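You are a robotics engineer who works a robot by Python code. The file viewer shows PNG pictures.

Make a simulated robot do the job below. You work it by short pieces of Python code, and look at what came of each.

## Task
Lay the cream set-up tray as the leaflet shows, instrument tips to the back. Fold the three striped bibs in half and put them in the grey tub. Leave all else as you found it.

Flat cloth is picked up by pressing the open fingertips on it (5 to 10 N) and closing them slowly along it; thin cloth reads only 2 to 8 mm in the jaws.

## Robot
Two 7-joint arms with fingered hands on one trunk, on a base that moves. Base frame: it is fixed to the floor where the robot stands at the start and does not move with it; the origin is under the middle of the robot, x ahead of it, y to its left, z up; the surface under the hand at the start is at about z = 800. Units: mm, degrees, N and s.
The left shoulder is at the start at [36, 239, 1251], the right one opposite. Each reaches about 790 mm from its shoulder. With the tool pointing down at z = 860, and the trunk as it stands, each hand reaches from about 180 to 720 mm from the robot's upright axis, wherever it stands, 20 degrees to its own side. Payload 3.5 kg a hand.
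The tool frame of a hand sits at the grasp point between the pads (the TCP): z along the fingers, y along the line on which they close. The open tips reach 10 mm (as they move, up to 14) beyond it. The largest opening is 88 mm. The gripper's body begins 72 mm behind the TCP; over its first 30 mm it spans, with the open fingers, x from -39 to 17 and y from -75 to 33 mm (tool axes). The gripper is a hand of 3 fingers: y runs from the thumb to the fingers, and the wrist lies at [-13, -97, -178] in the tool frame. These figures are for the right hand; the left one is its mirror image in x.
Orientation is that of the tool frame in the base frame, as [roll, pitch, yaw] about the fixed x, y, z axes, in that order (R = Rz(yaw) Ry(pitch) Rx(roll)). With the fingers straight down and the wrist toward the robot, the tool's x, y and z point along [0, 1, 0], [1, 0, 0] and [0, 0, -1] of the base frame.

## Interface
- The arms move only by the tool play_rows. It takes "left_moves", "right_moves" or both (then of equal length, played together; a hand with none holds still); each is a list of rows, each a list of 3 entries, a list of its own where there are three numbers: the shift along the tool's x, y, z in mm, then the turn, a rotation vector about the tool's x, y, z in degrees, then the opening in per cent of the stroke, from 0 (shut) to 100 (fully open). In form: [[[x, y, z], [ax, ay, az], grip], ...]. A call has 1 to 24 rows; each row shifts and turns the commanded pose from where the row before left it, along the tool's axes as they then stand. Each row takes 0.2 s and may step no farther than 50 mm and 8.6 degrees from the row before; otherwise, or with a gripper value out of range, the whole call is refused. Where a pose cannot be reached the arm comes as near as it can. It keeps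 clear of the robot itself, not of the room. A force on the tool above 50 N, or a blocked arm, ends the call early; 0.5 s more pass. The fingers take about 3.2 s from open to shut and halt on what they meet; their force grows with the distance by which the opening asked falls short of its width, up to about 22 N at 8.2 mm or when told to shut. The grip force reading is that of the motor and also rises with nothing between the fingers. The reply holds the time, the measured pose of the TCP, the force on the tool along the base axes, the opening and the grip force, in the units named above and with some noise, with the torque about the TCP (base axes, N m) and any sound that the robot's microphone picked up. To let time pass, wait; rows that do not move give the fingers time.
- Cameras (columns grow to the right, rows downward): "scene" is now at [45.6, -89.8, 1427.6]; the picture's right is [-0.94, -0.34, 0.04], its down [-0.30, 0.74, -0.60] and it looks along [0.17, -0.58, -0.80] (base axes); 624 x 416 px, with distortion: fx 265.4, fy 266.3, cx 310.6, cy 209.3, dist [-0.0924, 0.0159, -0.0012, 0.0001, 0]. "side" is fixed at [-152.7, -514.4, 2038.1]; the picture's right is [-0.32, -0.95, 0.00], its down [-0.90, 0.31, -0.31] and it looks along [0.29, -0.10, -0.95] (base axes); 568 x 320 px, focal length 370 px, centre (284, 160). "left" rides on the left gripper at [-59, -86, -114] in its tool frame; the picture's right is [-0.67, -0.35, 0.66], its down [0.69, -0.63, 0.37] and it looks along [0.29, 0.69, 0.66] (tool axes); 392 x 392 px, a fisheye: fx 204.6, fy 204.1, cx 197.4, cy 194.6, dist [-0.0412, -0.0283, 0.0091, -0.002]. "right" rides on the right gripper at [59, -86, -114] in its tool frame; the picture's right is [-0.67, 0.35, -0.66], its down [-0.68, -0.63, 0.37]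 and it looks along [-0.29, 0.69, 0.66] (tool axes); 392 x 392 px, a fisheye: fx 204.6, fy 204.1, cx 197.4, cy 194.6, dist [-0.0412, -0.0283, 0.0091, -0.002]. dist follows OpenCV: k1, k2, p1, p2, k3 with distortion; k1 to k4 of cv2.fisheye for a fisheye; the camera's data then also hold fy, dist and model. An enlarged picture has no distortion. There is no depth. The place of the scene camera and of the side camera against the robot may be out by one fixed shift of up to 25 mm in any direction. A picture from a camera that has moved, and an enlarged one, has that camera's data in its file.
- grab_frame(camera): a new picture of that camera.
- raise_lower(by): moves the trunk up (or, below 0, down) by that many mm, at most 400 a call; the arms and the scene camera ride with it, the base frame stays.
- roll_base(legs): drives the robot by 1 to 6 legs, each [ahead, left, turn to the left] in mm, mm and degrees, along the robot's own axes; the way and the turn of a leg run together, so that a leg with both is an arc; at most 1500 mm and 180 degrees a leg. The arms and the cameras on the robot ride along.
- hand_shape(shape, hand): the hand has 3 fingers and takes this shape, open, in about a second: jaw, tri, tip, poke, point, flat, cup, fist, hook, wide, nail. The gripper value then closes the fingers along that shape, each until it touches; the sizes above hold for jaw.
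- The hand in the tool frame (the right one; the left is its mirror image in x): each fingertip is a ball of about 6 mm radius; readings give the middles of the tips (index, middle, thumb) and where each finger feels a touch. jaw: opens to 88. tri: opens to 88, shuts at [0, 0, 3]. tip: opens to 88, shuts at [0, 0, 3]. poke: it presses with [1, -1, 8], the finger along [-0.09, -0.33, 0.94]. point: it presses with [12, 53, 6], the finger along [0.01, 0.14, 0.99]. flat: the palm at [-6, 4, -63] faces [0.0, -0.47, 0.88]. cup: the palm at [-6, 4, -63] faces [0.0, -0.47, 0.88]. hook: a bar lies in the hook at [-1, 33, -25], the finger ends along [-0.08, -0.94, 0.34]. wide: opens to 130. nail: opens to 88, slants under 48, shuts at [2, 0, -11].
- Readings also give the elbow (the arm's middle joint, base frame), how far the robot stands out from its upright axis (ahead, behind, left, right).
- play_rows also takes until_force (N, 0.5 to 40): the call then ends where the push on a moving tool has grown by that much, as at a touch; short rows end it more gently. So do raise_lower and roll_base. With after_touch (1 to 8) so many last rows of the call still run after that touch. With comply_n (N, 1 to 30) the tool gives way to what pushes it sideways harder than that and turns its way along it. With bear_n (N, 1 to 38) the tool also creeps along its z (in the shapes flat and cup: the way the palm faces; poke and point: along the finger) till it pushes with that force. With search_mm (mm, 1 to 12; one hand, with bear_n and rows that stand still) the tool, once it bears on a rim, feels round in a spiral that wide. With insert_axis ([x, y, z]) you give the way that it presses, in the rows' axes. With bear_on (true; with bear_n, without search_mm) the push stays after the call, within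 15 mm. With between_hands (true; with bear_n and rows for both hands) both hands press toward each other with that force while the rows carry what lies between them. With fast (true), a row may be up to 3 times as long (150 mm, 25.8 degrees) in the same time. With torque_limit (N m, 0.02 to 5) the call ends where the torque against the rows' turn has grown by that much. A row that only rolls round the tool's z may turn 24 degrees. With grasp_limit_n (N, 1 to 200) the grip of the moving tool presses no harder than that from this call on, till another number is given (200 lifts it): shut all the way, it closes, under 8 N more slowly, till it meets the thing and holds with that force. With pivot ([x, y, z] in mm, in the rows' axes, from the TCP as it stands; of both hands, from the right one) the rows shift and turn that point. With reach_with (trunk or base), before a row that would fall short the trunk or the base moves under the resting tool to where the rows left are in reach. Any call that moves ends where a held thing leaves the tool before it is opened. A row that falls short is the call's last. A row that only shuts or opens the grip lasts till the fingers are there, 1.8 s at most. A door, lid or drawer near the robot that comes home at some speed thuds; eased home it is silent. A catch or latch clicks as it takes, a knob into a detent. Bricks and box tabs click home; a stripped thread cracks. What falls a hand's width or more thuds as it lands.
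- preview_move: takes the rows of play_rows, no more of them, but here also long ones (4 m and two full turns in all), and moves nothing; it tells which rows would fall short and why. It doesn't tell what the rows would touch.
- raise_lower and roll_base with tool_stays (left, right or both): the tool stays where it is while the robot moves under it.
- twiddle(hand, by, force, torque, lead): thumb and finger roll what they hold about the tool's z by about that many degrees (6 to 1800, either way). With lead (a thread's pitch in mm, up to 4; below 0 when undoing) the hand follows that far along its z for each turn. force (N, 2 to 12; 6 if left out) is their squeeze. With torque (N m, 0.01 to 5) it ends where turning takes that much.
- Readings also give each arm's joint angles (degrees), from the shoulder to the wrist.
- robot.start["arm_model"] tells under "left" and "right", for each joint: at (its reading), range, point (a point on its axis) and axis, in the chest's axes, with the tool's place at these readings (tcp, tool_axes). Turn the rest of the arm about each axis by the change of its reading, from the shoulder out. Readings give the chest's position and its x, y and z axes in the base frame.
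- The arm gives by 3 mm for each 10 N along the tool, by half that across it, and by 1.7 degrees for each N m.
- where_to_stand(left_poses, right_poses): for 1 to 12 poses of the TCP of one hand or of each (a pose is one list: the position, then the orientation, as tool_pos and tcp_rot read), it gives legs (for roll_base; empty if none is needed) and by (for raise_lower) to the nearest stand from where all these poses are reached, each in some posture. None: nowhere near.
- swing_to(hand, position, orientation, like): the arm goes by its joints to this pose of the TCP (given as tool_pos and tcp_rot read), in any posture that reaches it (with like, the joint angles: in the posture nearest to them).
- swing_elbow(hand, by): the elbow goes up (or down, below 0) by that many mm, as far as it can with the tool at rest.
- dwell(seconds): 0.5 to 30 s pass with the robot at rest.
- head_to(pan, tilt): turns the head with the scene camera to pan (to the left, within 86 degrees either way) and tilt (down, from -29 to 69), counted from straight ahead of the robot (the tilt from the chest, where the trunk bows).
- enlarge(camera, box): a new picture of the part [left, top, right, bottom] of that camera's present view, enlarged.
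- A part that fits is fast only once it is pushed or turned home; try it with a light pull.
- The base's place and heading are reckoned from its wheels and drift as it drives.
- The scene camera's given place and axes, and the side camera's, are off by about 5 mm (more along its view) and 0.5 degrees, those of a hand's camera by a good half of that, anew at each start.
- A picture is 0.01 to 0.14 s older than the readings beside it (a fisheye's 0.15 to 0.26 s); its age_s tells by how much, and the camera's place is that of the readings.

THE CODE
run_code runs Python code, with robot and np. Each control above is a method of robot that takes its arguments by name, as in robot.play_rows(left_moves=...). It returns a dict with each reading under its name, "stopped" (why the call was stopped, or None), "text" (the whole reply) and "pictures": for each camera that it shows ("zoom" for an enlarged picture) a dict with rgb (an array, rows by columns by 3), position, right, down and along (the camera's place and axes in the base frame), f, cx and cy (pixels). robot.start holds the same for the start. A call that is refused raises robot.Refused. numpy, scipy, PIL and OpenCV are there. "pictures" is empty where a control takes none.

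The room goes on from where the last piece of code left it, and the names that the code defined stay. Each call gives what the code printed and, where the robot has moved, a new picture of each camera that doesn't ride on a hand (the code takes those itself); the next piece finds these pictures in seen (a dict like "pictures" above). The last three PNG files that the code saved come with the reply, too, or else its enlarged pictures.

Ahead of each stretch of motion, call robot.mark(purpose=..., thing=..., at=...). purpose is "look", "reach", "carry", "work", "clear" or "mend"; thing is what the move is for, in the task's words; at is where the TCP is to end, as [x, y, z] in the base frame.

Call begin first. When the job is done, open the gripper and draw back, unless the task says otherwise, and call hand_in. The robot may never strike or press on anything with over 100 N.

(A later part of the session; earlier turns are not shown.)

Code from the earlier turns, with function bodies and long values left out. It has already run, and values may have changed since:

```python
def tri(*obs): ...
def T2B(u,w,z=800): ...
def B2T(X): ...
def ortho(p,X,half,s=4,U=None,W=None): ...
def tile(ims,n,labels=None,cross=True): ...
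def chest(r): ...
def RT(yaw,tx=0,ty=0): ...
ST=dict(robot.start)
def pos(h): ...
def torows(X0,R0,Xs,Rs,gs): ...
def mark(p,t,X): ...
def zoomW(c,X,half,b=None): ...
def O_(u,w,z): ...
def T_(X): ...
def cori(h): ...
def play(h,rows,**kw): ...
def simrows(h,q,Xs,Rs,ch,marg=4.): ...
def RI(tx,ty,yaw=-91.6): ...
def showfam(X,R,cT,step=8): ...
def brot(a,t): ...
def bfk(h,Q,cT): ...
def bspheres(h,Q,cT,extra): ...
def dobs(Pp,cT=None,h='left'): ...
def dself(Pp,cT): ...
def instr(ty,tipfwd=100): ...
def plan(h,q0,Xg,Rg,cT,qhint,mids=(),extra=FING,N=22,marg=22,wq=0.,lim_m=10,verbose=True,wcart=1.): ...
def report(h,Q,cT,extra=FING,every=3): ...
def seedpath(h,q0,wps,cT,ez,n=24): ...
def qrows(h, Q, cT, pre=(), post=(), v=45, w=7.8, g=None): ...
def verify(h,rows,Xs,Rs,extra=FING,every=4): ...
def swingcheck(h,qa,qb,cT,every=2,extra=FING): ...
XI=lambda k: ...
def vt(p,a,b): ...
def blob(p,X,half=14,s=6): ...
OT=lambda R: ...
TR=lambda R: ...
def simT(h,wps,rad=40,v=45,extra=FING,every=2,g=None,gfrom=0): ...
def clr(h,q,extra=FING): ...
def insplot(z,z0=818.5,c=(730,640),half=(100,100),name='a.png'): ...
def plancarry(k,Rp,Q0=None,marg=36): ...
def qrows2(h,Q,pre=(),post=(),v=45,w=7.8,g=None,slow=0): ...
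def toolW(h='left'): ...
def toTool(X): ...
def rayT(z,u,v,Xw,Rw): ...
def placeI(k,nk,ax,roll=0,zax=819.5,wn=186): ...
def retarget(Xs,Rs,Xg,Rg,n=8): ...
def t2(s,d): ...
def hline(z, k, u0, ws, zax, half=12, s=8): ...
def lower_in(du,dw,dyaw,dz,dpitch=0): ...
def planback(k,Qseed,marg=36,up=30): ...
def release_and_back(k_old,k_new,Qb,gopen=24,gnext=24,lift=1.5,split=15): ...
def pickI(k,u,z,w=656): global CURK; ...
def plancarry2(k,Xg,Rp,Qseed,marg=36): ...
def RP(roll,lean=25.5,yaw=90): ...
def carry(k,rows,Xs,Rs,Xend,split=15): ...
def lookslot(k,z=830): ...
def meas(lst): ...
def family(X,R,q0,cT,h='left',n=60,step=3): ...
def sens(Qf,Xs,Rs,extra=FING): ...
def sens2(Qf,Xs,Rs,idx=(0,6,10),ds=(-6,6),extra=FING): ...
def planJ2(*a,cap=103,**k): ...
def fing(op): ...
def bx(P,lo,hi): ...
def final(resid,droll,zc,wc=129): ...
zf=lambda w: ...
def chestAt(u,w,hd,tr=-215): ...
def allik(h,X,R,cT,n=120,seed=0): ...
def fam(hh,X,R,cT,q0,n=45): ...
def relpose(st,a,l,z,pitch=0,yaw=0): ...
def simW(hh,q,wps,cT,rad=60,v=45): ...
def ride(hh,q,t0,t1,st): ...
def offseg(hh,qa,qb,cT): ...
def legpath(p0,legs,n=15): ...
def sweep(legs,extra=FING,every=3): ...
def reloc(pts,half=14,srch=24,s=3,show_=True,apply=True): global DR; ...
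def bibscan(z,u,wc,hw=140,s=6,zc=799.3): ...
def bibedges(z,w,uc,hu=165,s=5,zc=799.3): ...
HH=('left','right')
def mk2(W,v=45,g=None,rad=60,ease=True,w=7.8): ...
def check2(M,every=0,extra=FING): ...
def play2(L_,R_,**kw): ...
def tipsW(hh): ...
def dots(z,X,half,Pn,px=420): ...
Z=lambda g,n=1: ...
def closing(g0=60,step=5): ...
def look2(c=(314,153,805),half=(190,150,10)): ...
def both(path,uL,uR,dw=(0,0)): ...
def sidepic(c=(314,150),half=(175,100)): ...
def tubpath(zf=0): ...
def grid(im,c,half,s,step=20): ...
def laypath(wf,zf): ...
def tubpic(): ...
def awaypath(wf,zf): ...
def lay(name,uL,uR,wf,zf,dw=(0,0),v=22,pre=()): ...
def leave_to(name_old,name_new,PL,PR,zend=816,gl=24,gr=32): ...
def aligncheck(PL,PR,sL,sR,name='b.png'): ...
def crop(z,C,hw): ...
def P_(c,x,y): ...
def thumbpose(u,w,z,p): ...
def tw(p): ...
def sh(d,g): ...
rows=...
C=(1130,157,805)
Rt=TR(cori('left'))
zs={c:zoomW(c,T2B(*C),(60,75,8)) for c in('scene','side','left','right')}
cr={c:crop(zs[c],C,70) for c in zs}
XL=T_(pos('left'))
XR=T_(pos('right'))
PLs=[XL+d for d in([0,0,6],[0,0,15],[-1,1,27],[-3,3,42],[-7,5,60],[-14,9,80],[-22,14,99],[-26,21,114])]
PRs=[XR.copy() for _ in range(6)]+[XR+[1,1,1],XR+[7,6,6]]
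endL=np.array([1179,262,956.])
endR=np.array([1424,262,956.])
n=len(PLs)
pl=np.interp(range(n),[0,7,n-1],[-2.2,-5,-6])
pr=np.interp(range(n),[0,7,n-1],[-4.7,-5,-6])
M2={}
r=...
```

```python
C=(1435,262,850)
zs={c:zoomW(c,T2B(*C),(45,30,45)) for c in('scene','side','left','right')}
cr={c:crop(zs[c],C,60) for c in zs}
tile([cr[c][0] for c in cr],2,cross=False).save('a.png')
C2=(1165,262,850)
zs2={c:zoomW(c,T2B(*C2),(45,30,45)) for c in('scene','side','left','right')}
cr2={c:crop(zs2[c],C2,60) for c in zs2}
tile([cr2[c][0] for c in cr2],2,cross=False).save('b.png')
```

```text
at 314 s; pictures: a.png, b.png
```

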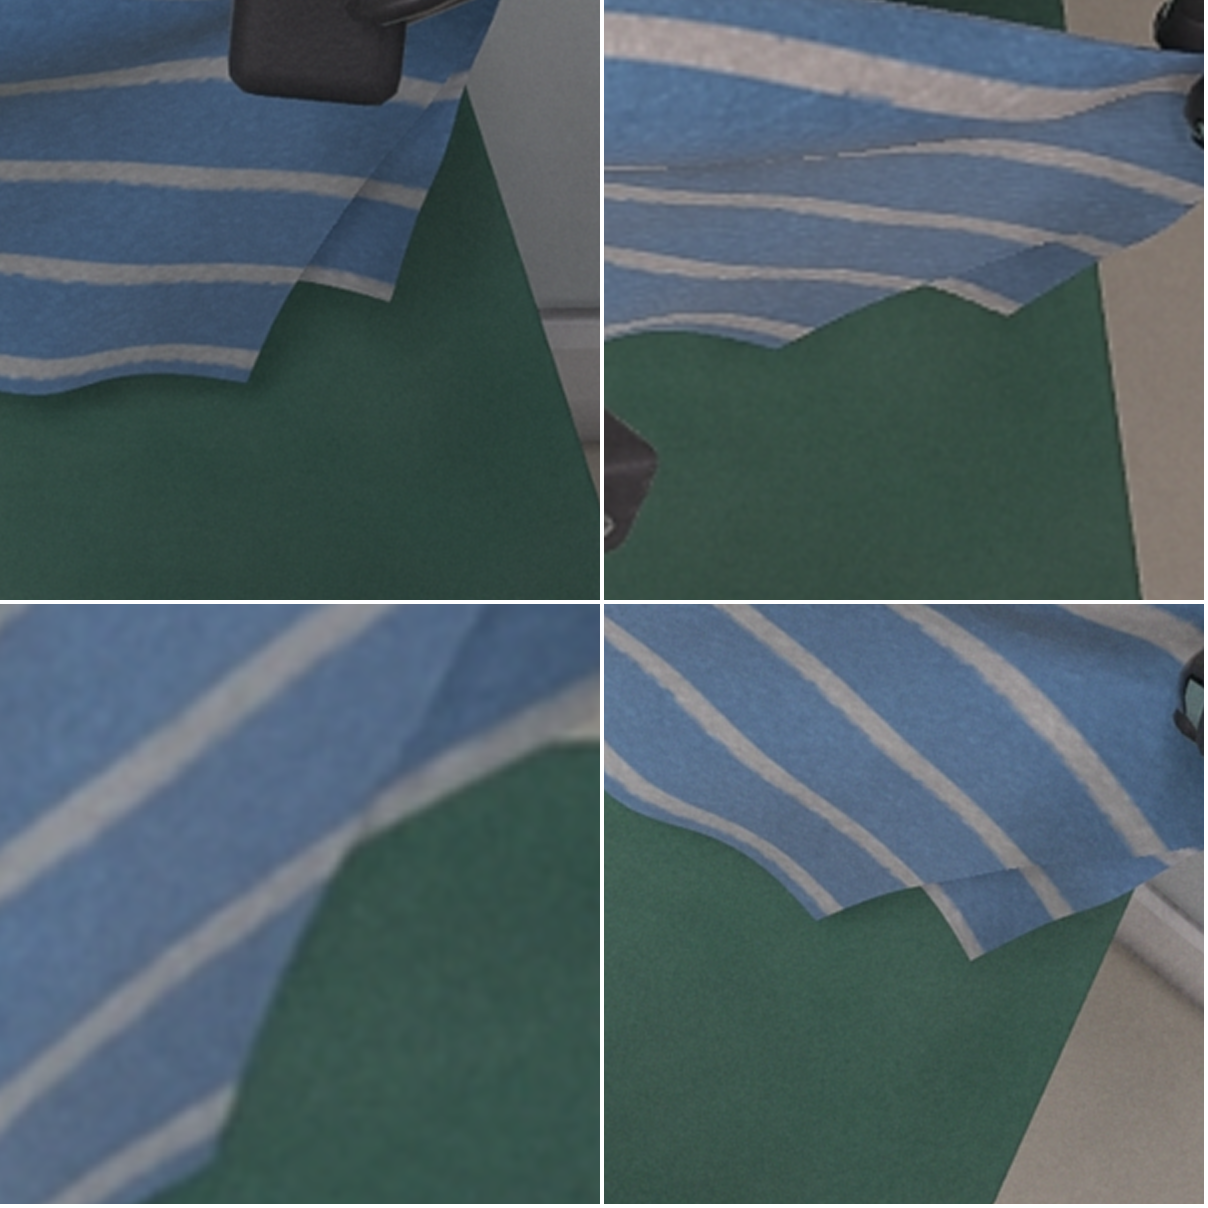

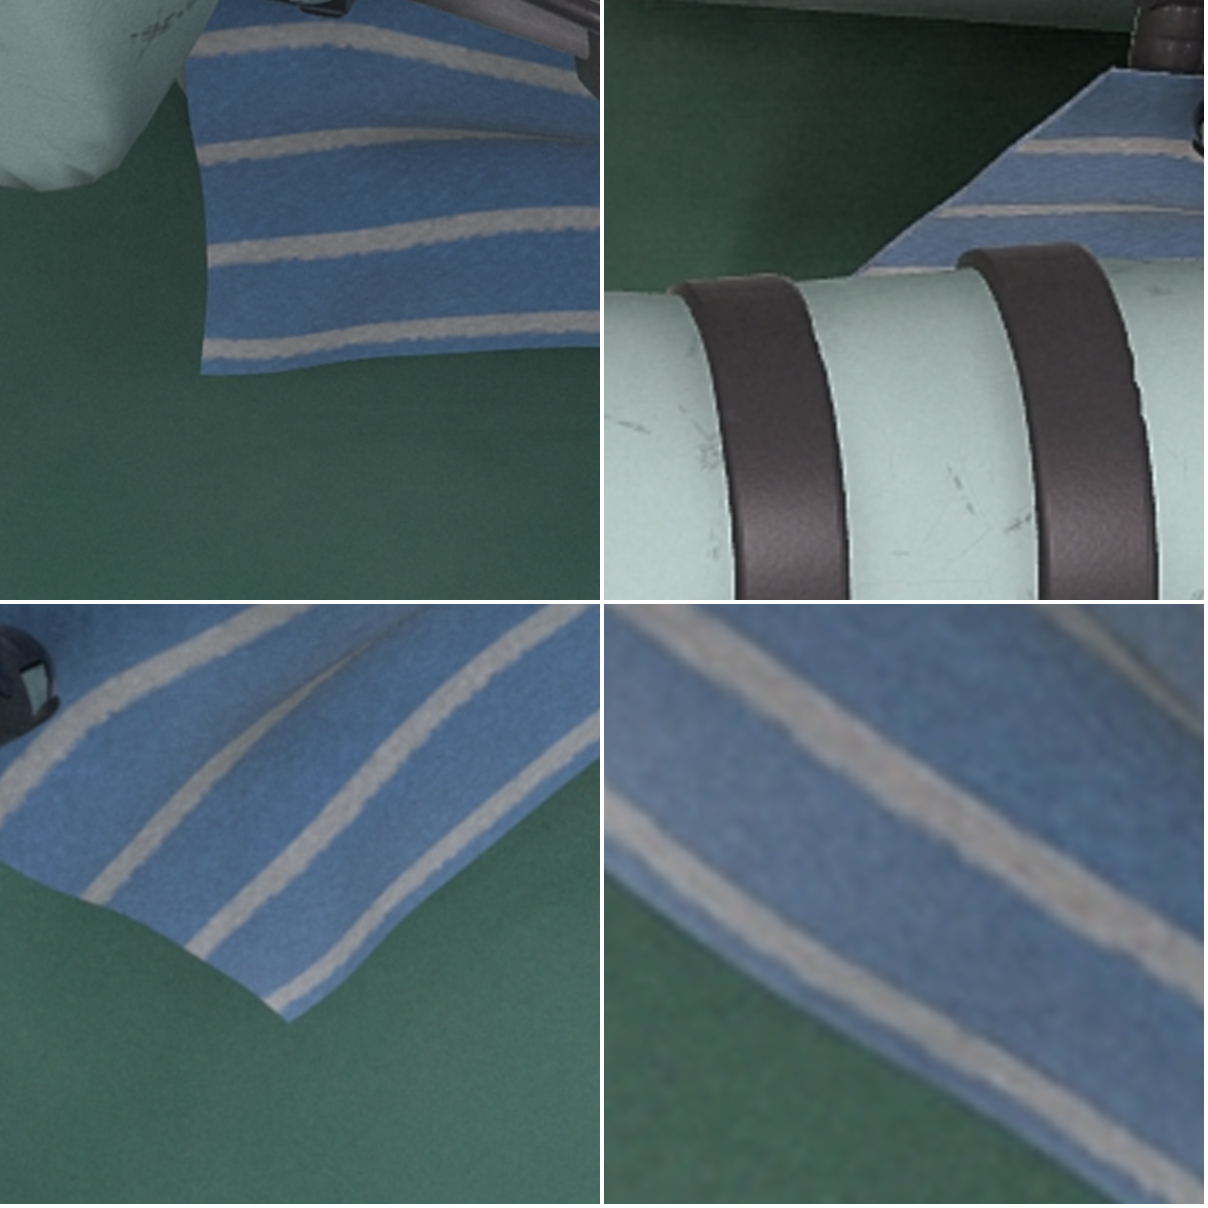

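```python
for k,o in {'frontR':{'scene':(247,382),'side':(780,349),'left':(215,1160),'right':(818,920)},'backR':{'scene':(391,302),'side':(1010,317),'right':(972,961)}}.items():
    X,res=tri(*[P_(c,*xy) for c,xy in o.items()]); print(k,B2T(X).round(1),res)
zs_,cr_=zs,cr; zs,cr=zs2,cr2
X,res=tri(P_('scene',201,375),P_('left',289,1021)); print('frontL',B2T(X).round(1),res)
zs,cr=zs_,cr_
```

```text
frontR [1430.8  261.3  822.3] [0.2, 0.7, 1.6, 1.0]
backR [1450.7  259.6  852.8] [0.2, 0.3, 0.4]
frontL [1144.4  254.8  833.3] [0.9, 0.9]
at 314 s; pictures: none, as the robot has not moved
```

```python
for wt,pt in[(135,-6),(150,-6),(140,-12)]:
    path=[(wt,948,pt),(wt+28,895,-5),(wt+72,845,-4),(254,815,-2)]
    W=both(path,1180,1425)
    M2=mk2(W,v=27,rad=[18,30,30])
    print(wt,pt,np.round([T_(x) for x in M2['left'][1]])[:,1:].tolist()); ok=check2(M2)
    for hh in HH: print(simrows(hh,ST[hh+'_joint angles'],M2[hh][1],M2[hh][2],chest(ST))[3:8].round())
```

```text
135 -6 [[250.0, 953.0], [226.0, 952.0], [200.0, 951.0], [174.0, 950.0], [148.0, 948.0], [146.0, 927.0], [159.0, 905.0], [174.0, 883.0], [191.0, 864.0], [210.0, 846.0], [230.0, 830.0], [246.0, 820.0], [254.0, 815.0]]
left 13 rows, end [ 57.  40. -68. 111.  51. -98. 112.] elbow z min 1010
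  min clearance 2 (knot 12, sphere 22), arm 133, self 94, joint margin 1, TCP way 281
right 13 rows, end [ 33.  39. -39. 115.  45. -97.  84.] elbow z min 929
  min clearance 2 (knot 12, sphere 22), arm 127, self 97, joint margin -4, TCP way 281
preview [('right hand would fall short', 'row 5 (row 5: joint 4 at its end (1 is at the shoulder); short by 21.0 mm and 0.0 degrees; another posture of the arm reaches the last pose; with reach_with the robot looks for a place from which the rows are in reach)')]
[[  66.   44.  -61.  138.   83. -137.  142.]
 [  68.   44.  -65.  143.   88. -143.  152.]
 [  64.   43.  -66.  142.   82. -142.  149.]
 [  59.   42.  -65.  138.   73. -135.  140.]
 [  56.   42.  -65.  133.   65. -127.  132.]]
[[  35.   38.  -27.  143.   77. -144.  112.]
 [  33.   39.  -29.  148.   81. -150.  119.]
 [  28.   37.  -30.  147.   70. -143.  111.]
 [  27.   39.  -32.  143.   61. -131.  103.]
 [  27.   40.  -34.  139.   54. -122.   98.]]
150 -6 [[250.0, 953.0], [226.0, 952.0], [200.0, 950.0], [174.0, 949.0], [156.0, 937.0], [168.0, 914.0], [182.0, 892.0], [198.0, 872.0], [216.0, 853.0], [234.0, 834.0], [247.0, 821.0], [254.0, 815.0]]
left 12 rows, end [ 57.  40. -67. 111.  51. -98. 111.] elbow z min 1009
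  min clearance 2 (knot 11, sphere 22), arm 130, self 104, joint margin 3, TCP way 255
right 12 rows, end [ 32.  38. -38. 115.  45. -98.  84.] elbow z min 933
  min clearance 2 (knot 11, sphere 22), arm 126, self 106, joint margin -2, TCP way 256
preview [('right hand would fall short', 'row 5 (row 5: joint 4 at its end (1 is at the shoulder); short by 10.0 mm and 0.0 degrees; another posture of the arm reaches the last pose; with reach_with the robot looks for a place from which the rows are in reach)')]
[[  66.   44.  -61.  138.   83. -137.  142.]
 [  65.   44.  -64.  141.   83. -140.  147.]
 [  60.   43.  -63.  137.   74. -134.  138.]
 [  57.   42.  -64.  133.   66. -126.  131.]
 [  56.   42.  -64.  128.   60. -119.  125.]]
[[  35.   38.  -27.  143.   77. -144.  111.]
 [  31.   38.  -29.  146.   74. -144.  112.]
 [  29.   38.  -30.  142.   64. -133.  103.]
 [  28.   39.  -32.  138.   57. -124.   98.]
 [  28.   40.  -34.  133.   52. -116.   94.]]
140 -12 [[250.0, 953.0], [227.0, 952.0], [202.0, 951.0], [177.0, 950.0], [152.0, 948.0], [151.0, 927.0], [164.0, 905.0], [178.0, 884.0], [195.0, 865.0], [213.0, 847.0], [232.0, 831.0], [247.0, 820.0], [254.0, 815.0]]
left 13 rows, end [ 57.  40. -68. 111.  51. -98. 112.] elbow z min 1012
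  min clearance 2 (knot 12, sphere 22), arm 133, self 84, joint margin -0, TCP way 273
right 13 rows, end [ 33.  39. -39. 115.  45. -97.  85.] elbow z min 931
  min clearance 2 (knot 12, sphere 22), arm 129, self 87, joint margin -6, TCP way 274
preview [('right hand would fall short', 'row 5 (row 5: joint 4 at its end (1 is at the shoulder); short by 25.0 mm and 1.0 degrees; another posture of the arm reaches the last pose; with reach_with the robot looks for a place from which the rows are in reach)')]
[[  64.   43.  -62.  139.   78. -139.  143.]
 [  65.   42.  -66.  144.   83. -149.  154.]
 [  61.   42.  -66.  142.   77. -143.  148.]
 [  58.   42.  -65.  137.   71. -134.  138.]
 [  57.   43.  -65.  133.   65. -125.  131.]]
[[  32.   38.  -28.  145.   67. -138.  106.]
 [  29.   38.  -30.  150.   65. -142.  109.]
 [  28.   39.  -32.  148.   61. -136.  106.]
 [  28.   40.  -33.  143.   59. -129.  103.]
 [  28.   41.  -34.  138.   55. -121.   99.]]
at 314 s; pictures: scene, side
```

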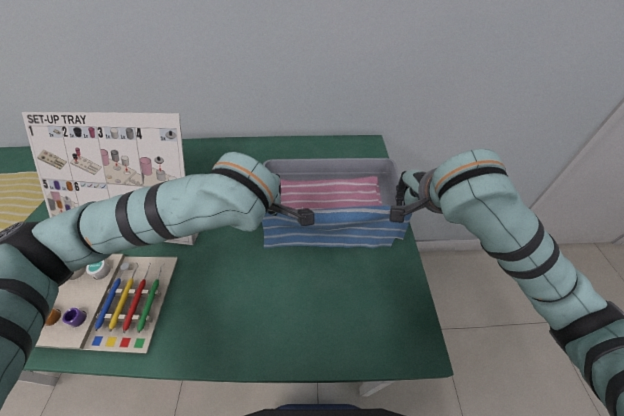

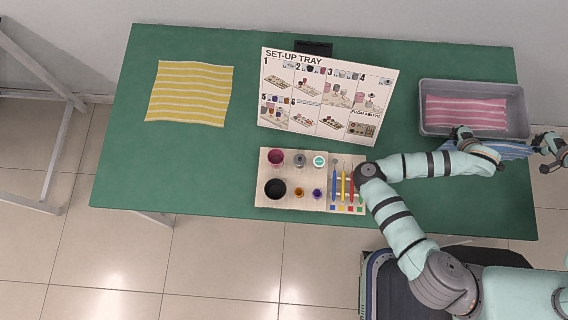

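```python
for wt,pt,du in[(145,0,0),(140,1,-12)]:
    path=[(wt,942,pt,du),(wt+26,895,-1,du),(wt+68,846,-2,du),(255,815,-2,du)]
    W={hh:[((u+d,w,z),RT(0,p)) for w,z,p,d in path] for hh,u in(('left',1180),('right',1425))}
    M2=mk2(W,v=27,rad=[18,30,30])
    print(wt,pt,np.round([T_(x) for x in M2['left'][1]])[:,1:].tolist()); ok=check2(M2)
    for hh in HH: print(simrows(hh,ST[hh+'_joint angles'],M2[hh][1],M2[hh][2],chest(ST))[3:7].round())
```

```text
145 0 [[250.0, 952.0], [226.0, 950.0], [199.0, 947.0], [173.0, 945.0], [151.0, 935.0], [162.0, 911.0], [177.0, 889.0], [194.0, 868.0], [212.0, 849.0], [232.0, 832.0], [247.0, 821.0], [255.0, 815.0]]
left 12 rows, end [ 55.  39. -65. 110.  50. -99. 110.] elbow z min 1002
  min clearance 2 (knot 11, sphere 22), arm 124, self 113, joint margin 5, TCP way 262
right 12 rows, end [ 31.  36. -36. 114.  44. -98.  82.] elbow z min 924
  min clearance 2 (knot 11, sphere 22), arm 120, self 117, joint margin -0, TCP way 263
preview in reach
[[  67.   45.  -60.  136.   87. -134.  140.]
 [  67.   45.  -63.  139.   89. -136.  145.]
 [  61.   43.  -62.  136.   80. -133.  138.]
 [  57.   42.  -62.  132.   71. -127.  130.]]
[[  37.   39.  -27.  141.   85. -146.  116.]
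 [  35.   40.  -29.  144.   87. -148.  120.]
 [  29.   36.  -28.  141.   73. -140.  107.]
 [  27.   36.  -30.  137.   62. -129.   98.]]
140 1 [[250.0, 952.0], [228.0, 950.0], [203.0, 948.0], [178.0, 946.0], [153.0, 943.0], [151.0, 923.0], [163.0, 901.0], [178.0, 881.0], [194.0, 862.0], [213.0, 845.0], [233.0, 830.0], [248.0, 820.0], [255.0, 815.0]]
left 13 rows, end [ 54.  41. -64. 111.  50. -98. 109.] elbow z min 1004
  min clearance 2 (knot 12, sphere 22), arm 126, self 112, joint margin 4, TCP way 270
right 13 rows, end [ 33.  36. -38. 114.  44. -99.  84.] elbow z min 922
  min clearance 2 (knot 12, sphere 22), arm 119, self 118, joint margin 0, TCP way 271
preview in reach
[[  66.   46.  -58.  136.   86. -132.  136.]
 [  67.   47.  -61.  140.   90. -135.  143.]
 [  63.   46.  -62.  140.   84. -134.  141.]
 [  58.   45.  -61.  136.   75. -129.  134.]]
[[  39.   38.  -28.  140.   85. -147.  117.]
 [  39.   40.  -32.  144.   92. -152.  127.]
 [  33.   36.  -31.  143.   83. -150.  119.]
 [  29.   34.  -31.  140.   68. -138.  106.]]
at 314 s; pictures: scene, side
```

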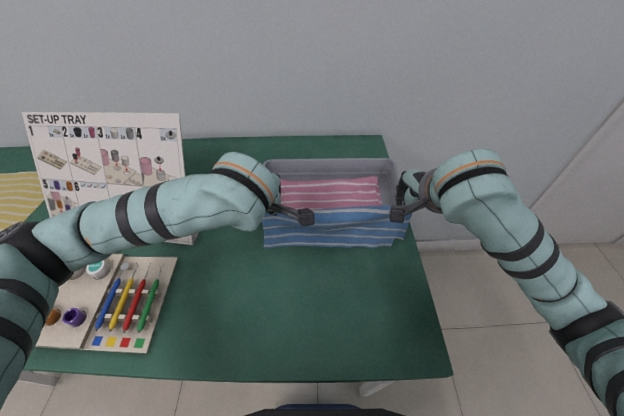

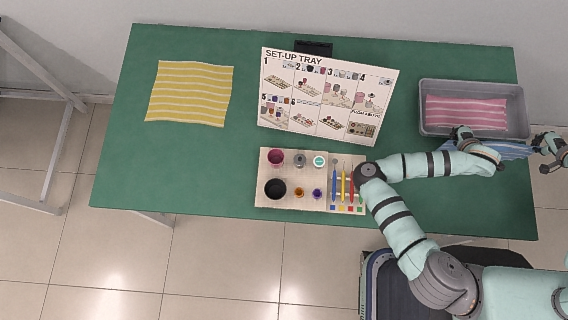

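```python
wt,du=144,-12
path=[(wt,946,1,du),(wt+22,897,-1,du),(wt+64,848,-2,du),(255,816,-2,du)]
W={hh:[((u+d,w,z),RT(0,p)) for w,z,p,d in path] for hh,u in(('left',1180),('right',1424.5))}
M2=mk2(W,v=23,rad=[18,30,30])
if check2(M2):
    mark('mend','blue striped bib',O_(1412,255,816))
    r=play2(M2['left'][0]+Z(0),M2['right'][0]+Z(0))
    look2((1295,200,805),(190,110,10))
```

```text
left 14 rows, end [ 54.  41. -65. 112.  50. -98. 109.] elbow z min 1005
  min clearance 3 (knot 13, sphere 22), arm 127, self 115, joint margin 4, TCP way 269
right 14 rows, end [ 33.  36. -38. 114.  44. -99.  85.] elbow z min 923
  min clearance 3 (knot 13, sphere 22), arm 120, self 117, joint margin 0, TCP way 270
preview in reach
left T [1167.   254.5  815.6] F [-1.7, 0.0, -1.1] gap 6.1 gf 17.6 q [ 55.  42. -65. 112.  51. -97. 109.] Ez 1011.0
right T [1412.2  254.5  816.1] F [0.0, 2.4, 0.4] gap 9.4 gf 15.5 q [ 36.  39. -42. 114.  46. -99.  89.] Ez 949.0
t 317.7 None {}
at 318 s; pictures: scene, side, a.png, b.png, c.png
```

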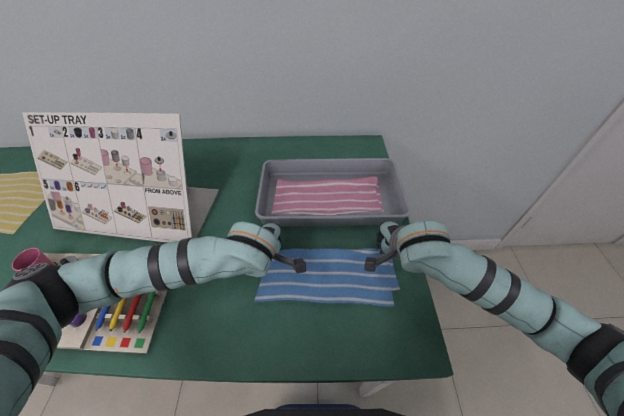

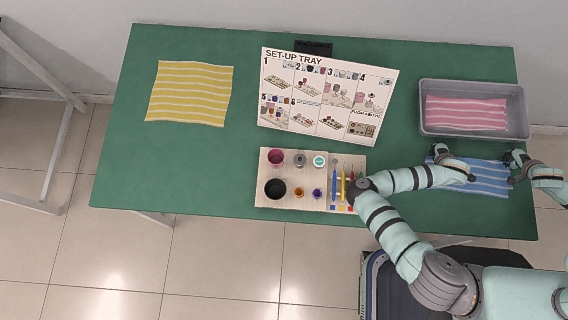

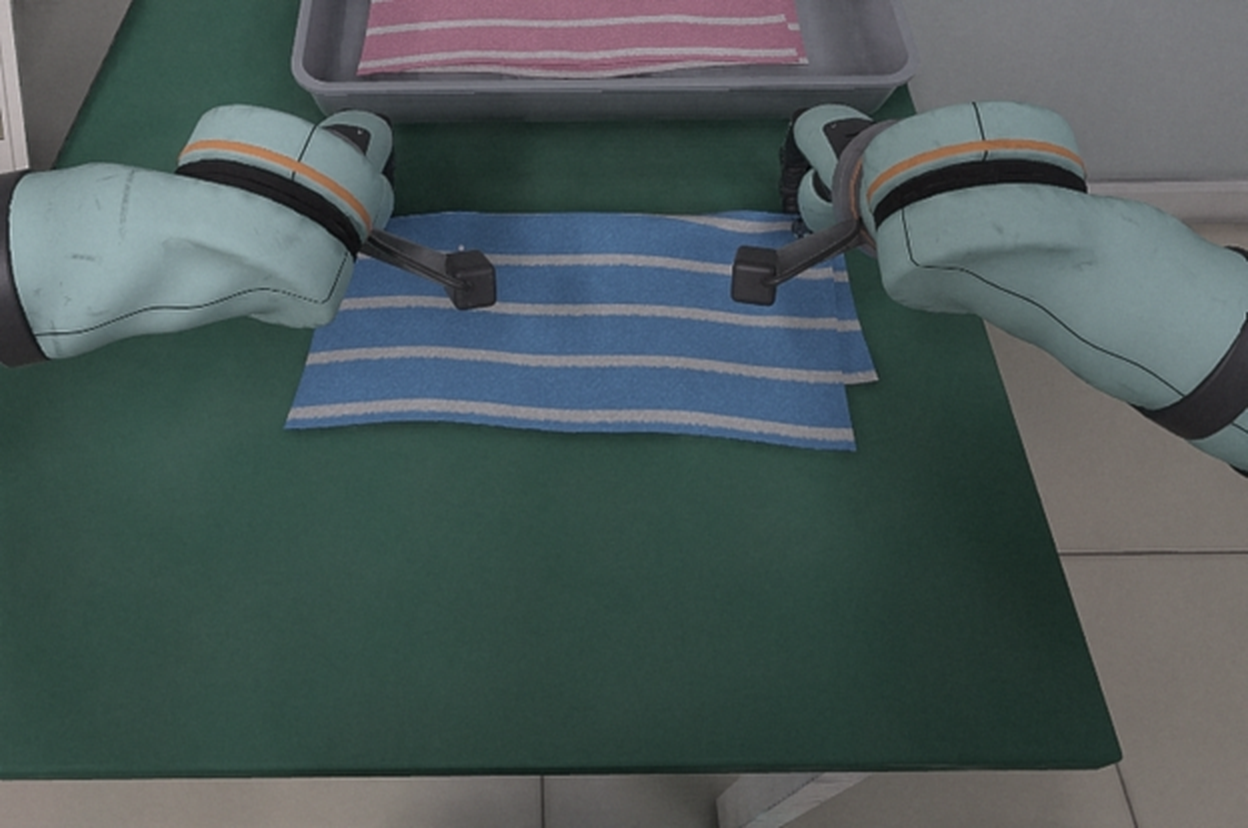

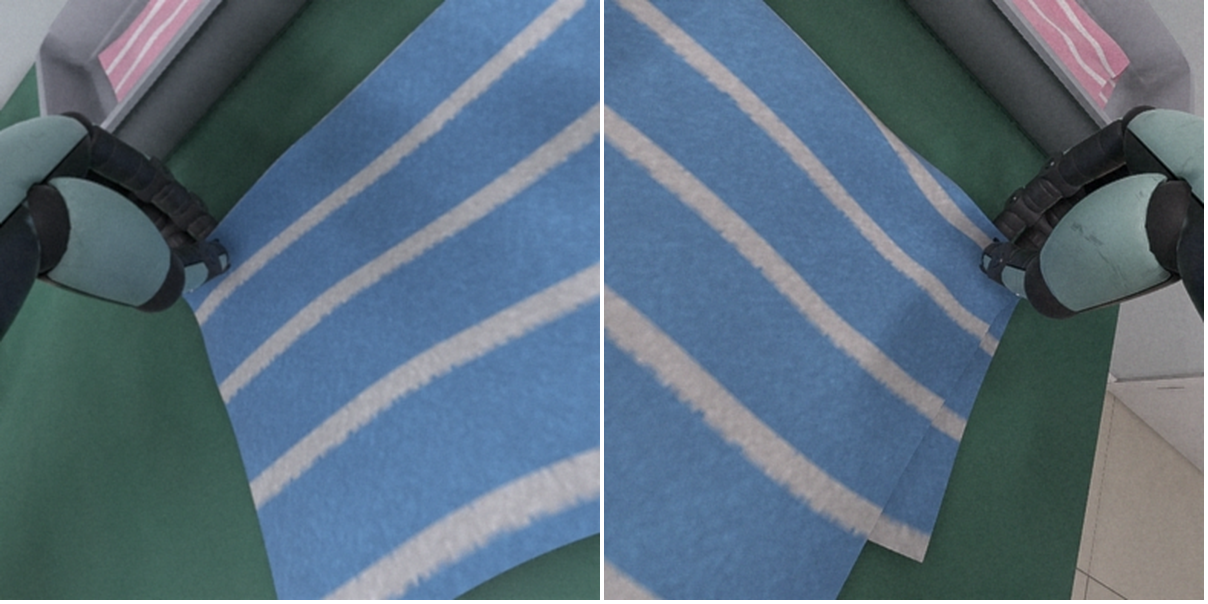

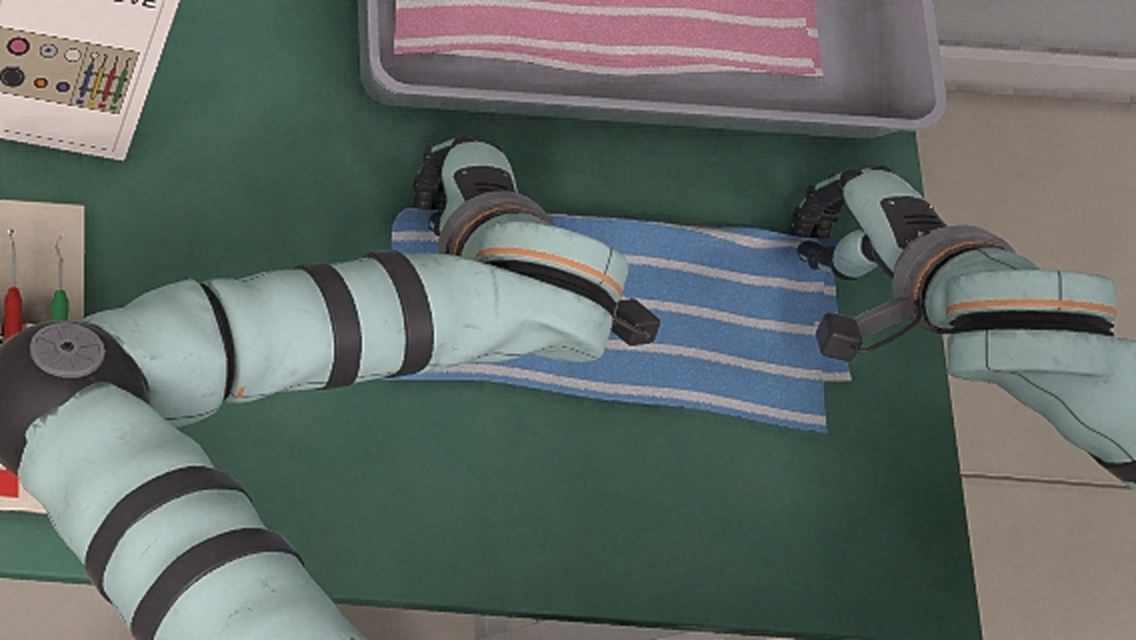

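```python
Rt=TR(cori('right'))
mark('mend','blue striped bib',O_(1412,256,819))
r=play('right',[sh([0,0,0],25),sh([0,1,3],60),sh([0,0,0],60)])
print(T_(pos('right')),tipsW('right').round(1),ST['left_finger_gap'],ST['right_finger_gap'])
C=(1400,205,803)
zs={c:zoomW(c,T2B(*C),(60,90,8)) for c in('scene','side','left','right')}
cr={c:crop(zs[c],(1410,245,805),55) for c in zs}
tile([cr[c][0] for c in cr],2,cross=False).save('a.png')
tile([grid(ortho(zs[c],T2B(1400,200,802),(60,90),5),(1400,200),(60,90),5) for c in('side','right')],2,cross=False).save('c.png')
```

```text
right t 319.5 stop None pos [  -41.  -1366.3   819.2] rot [178.1, 0.0, 66.2] F [-0.3, 0.7, -1.8] gap 51.5 gf 0.1 q [36.3, 38.9, -42.2, 114.4, 46.4, -99.3, 88.8] elbow [-383.0, -1485.0, 949.0] chest [-416.5, -1040.6, 1155.4]
   {"right joints allow a turn about the tool's z of": [80.0, -300.0]}
[1411.86  256.02  818.79] [[1406.9  288.5  817.3]
 [1421.1  288.1  817.6]
 [1411.5  222.7  814.9]] 6.1 51.5
at 319 s; pictures: scene, side, a.png, c.png
```

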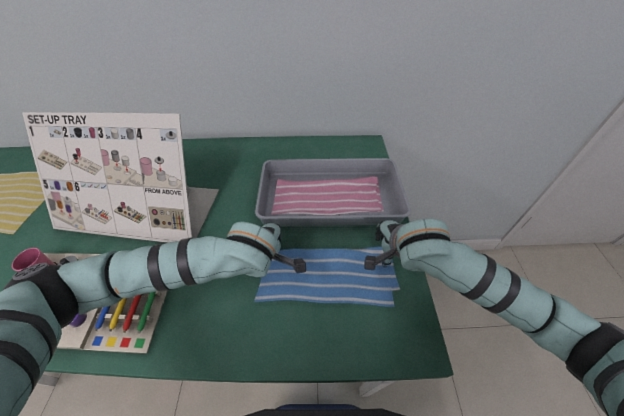

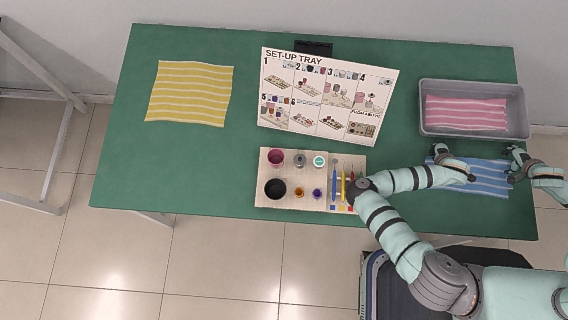

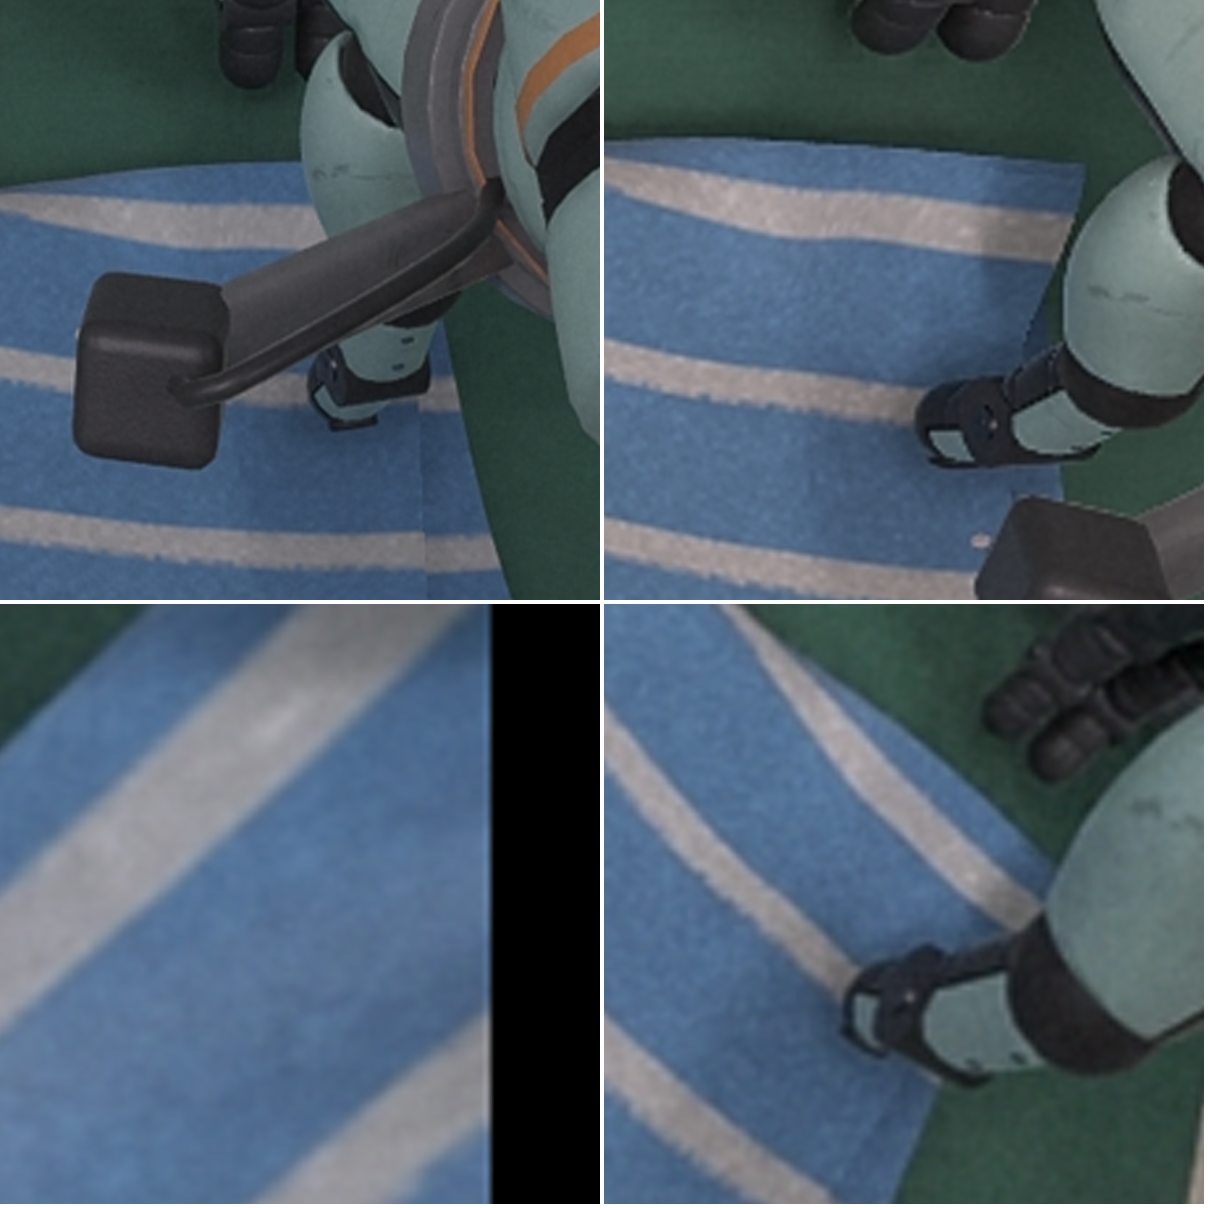

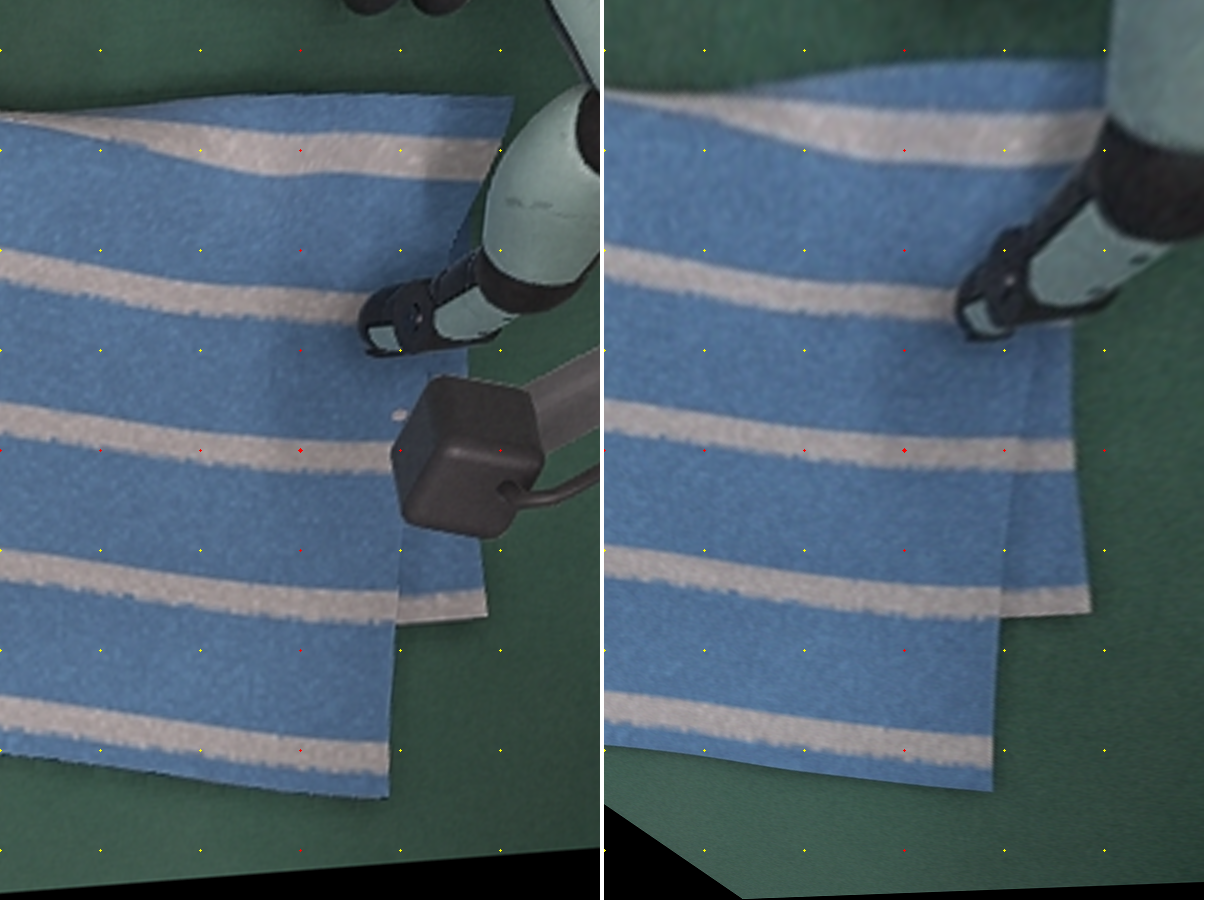

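```python
Rt=TR(cori('right'))
mark('mend','blue striped bib',O_(1411,279,811))
r=play('right',[sh([-2,4.5,0],45),sh([-2,4.5,-1],45),sh([0,0.5,-3],45)]+Z(45,3),bear_n=6)
print(T_(pos('right')),tipsW('right').round(1),ST['right_force'])
zs={c:zoomW(c,T2B(*C),(60,90,8)) for c in('scene','side','right')}
cr={c:crop(zs[c],(1410,255,805),65) for c in zs}
tile([cr[c][0] for c in cr],3,cross=False).save('a.png')
```

```text
right t 321.1 stop None pos [  -29.9 -1366.8   811.1] rot [178.2, -0.1, 66.2] F [0.9, 0.3, 6.4] gap 38.4 gf 0.0 q [37.3, 37.7, -42.9, 110.9, 45.0, -96.7, 87.3] elbow [-376.0, -1481.0, 949.0] chest [-416.9, -1040.1, 1155.6]
   {'left_mean force': [-1.33, -0.1, -1.36], 'right_mean force': [0.4, 0.64, 3.7], "right joints allow a turn about the tool's z of": [80.0, -290.0]}
[1407.85  266.39  810.69] [[1402.6  291.8  808.7]
 [1416.9  291.2  808.3]
 [1408.1  242.6  807.6]] [0.9, 0.3, 6.4]
at 321 s; pictures: scene, side, a.png
```

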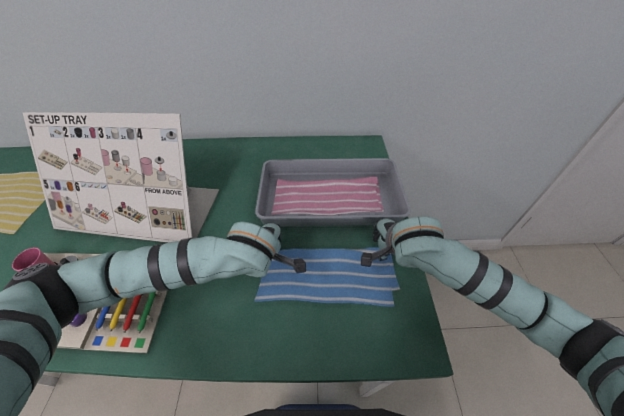

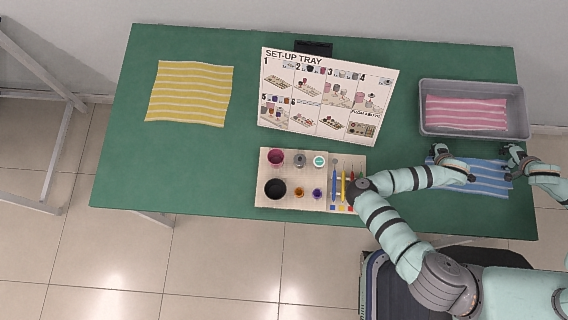

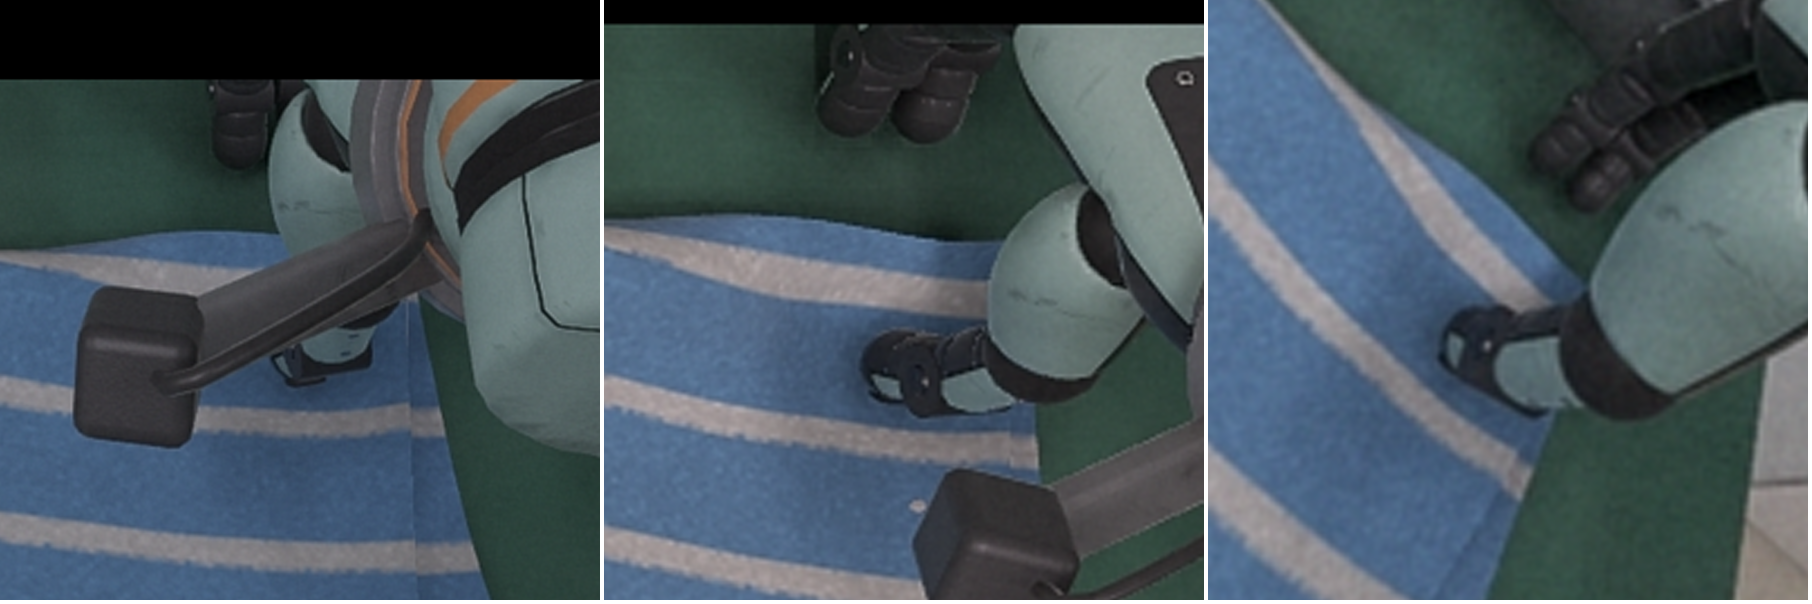

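```python
Rt=TR(cori('right'))
r=play('right',[sh([0.5,2,0],g) for g in(41,37,33,29,25,22)]+Z(22),bear_n=6)
print(T_(pos('right')),tipsW('right').round(1),ST['right_force'],ST['left_finger_gap'])
zs={c:zoomW(c,T2B(*C),(60,100,8)) for c in('scene','side','right')}
cr={c:crop(zs[c],(1410,265,805),65) for c in zs}
tile([cr[c][0] for c in cr],3,cross=False).save('a.png')
tile([grid(ortho(zs[c],T2B(1400,210,802),(60,90),5),(1400,210),(60,90),5) for c in('side','right')],2,cross=False).save('c.png')
```

```text
right t 323.0 stop None pos [  -20.7 -1374.    810.6] rot [178.3, -0.1, 66.2] F [-1.5, 3.5, 3.6] gap 25.8 gf 0.1 q [38.4, 37.7, -42.6, 108.6, 45.3, -94.9, 85.7] elbow [-371.0, -1482.0, 952.0] chest [-416.8, -1040.3, 1155.4]
   {"right joints allow a turn about the tool's z of": [90.0, -290.0]}
[1410.75  277.7   810.19] [[1406.1  292.8  807.3]
 [1420.7  294.1  807.4]
 [1408.9  258.2  807.3]] [-1.5, 3.5, 3.6] 6.1
at 323 s; pictures: scene, side, a.png, c.png
```

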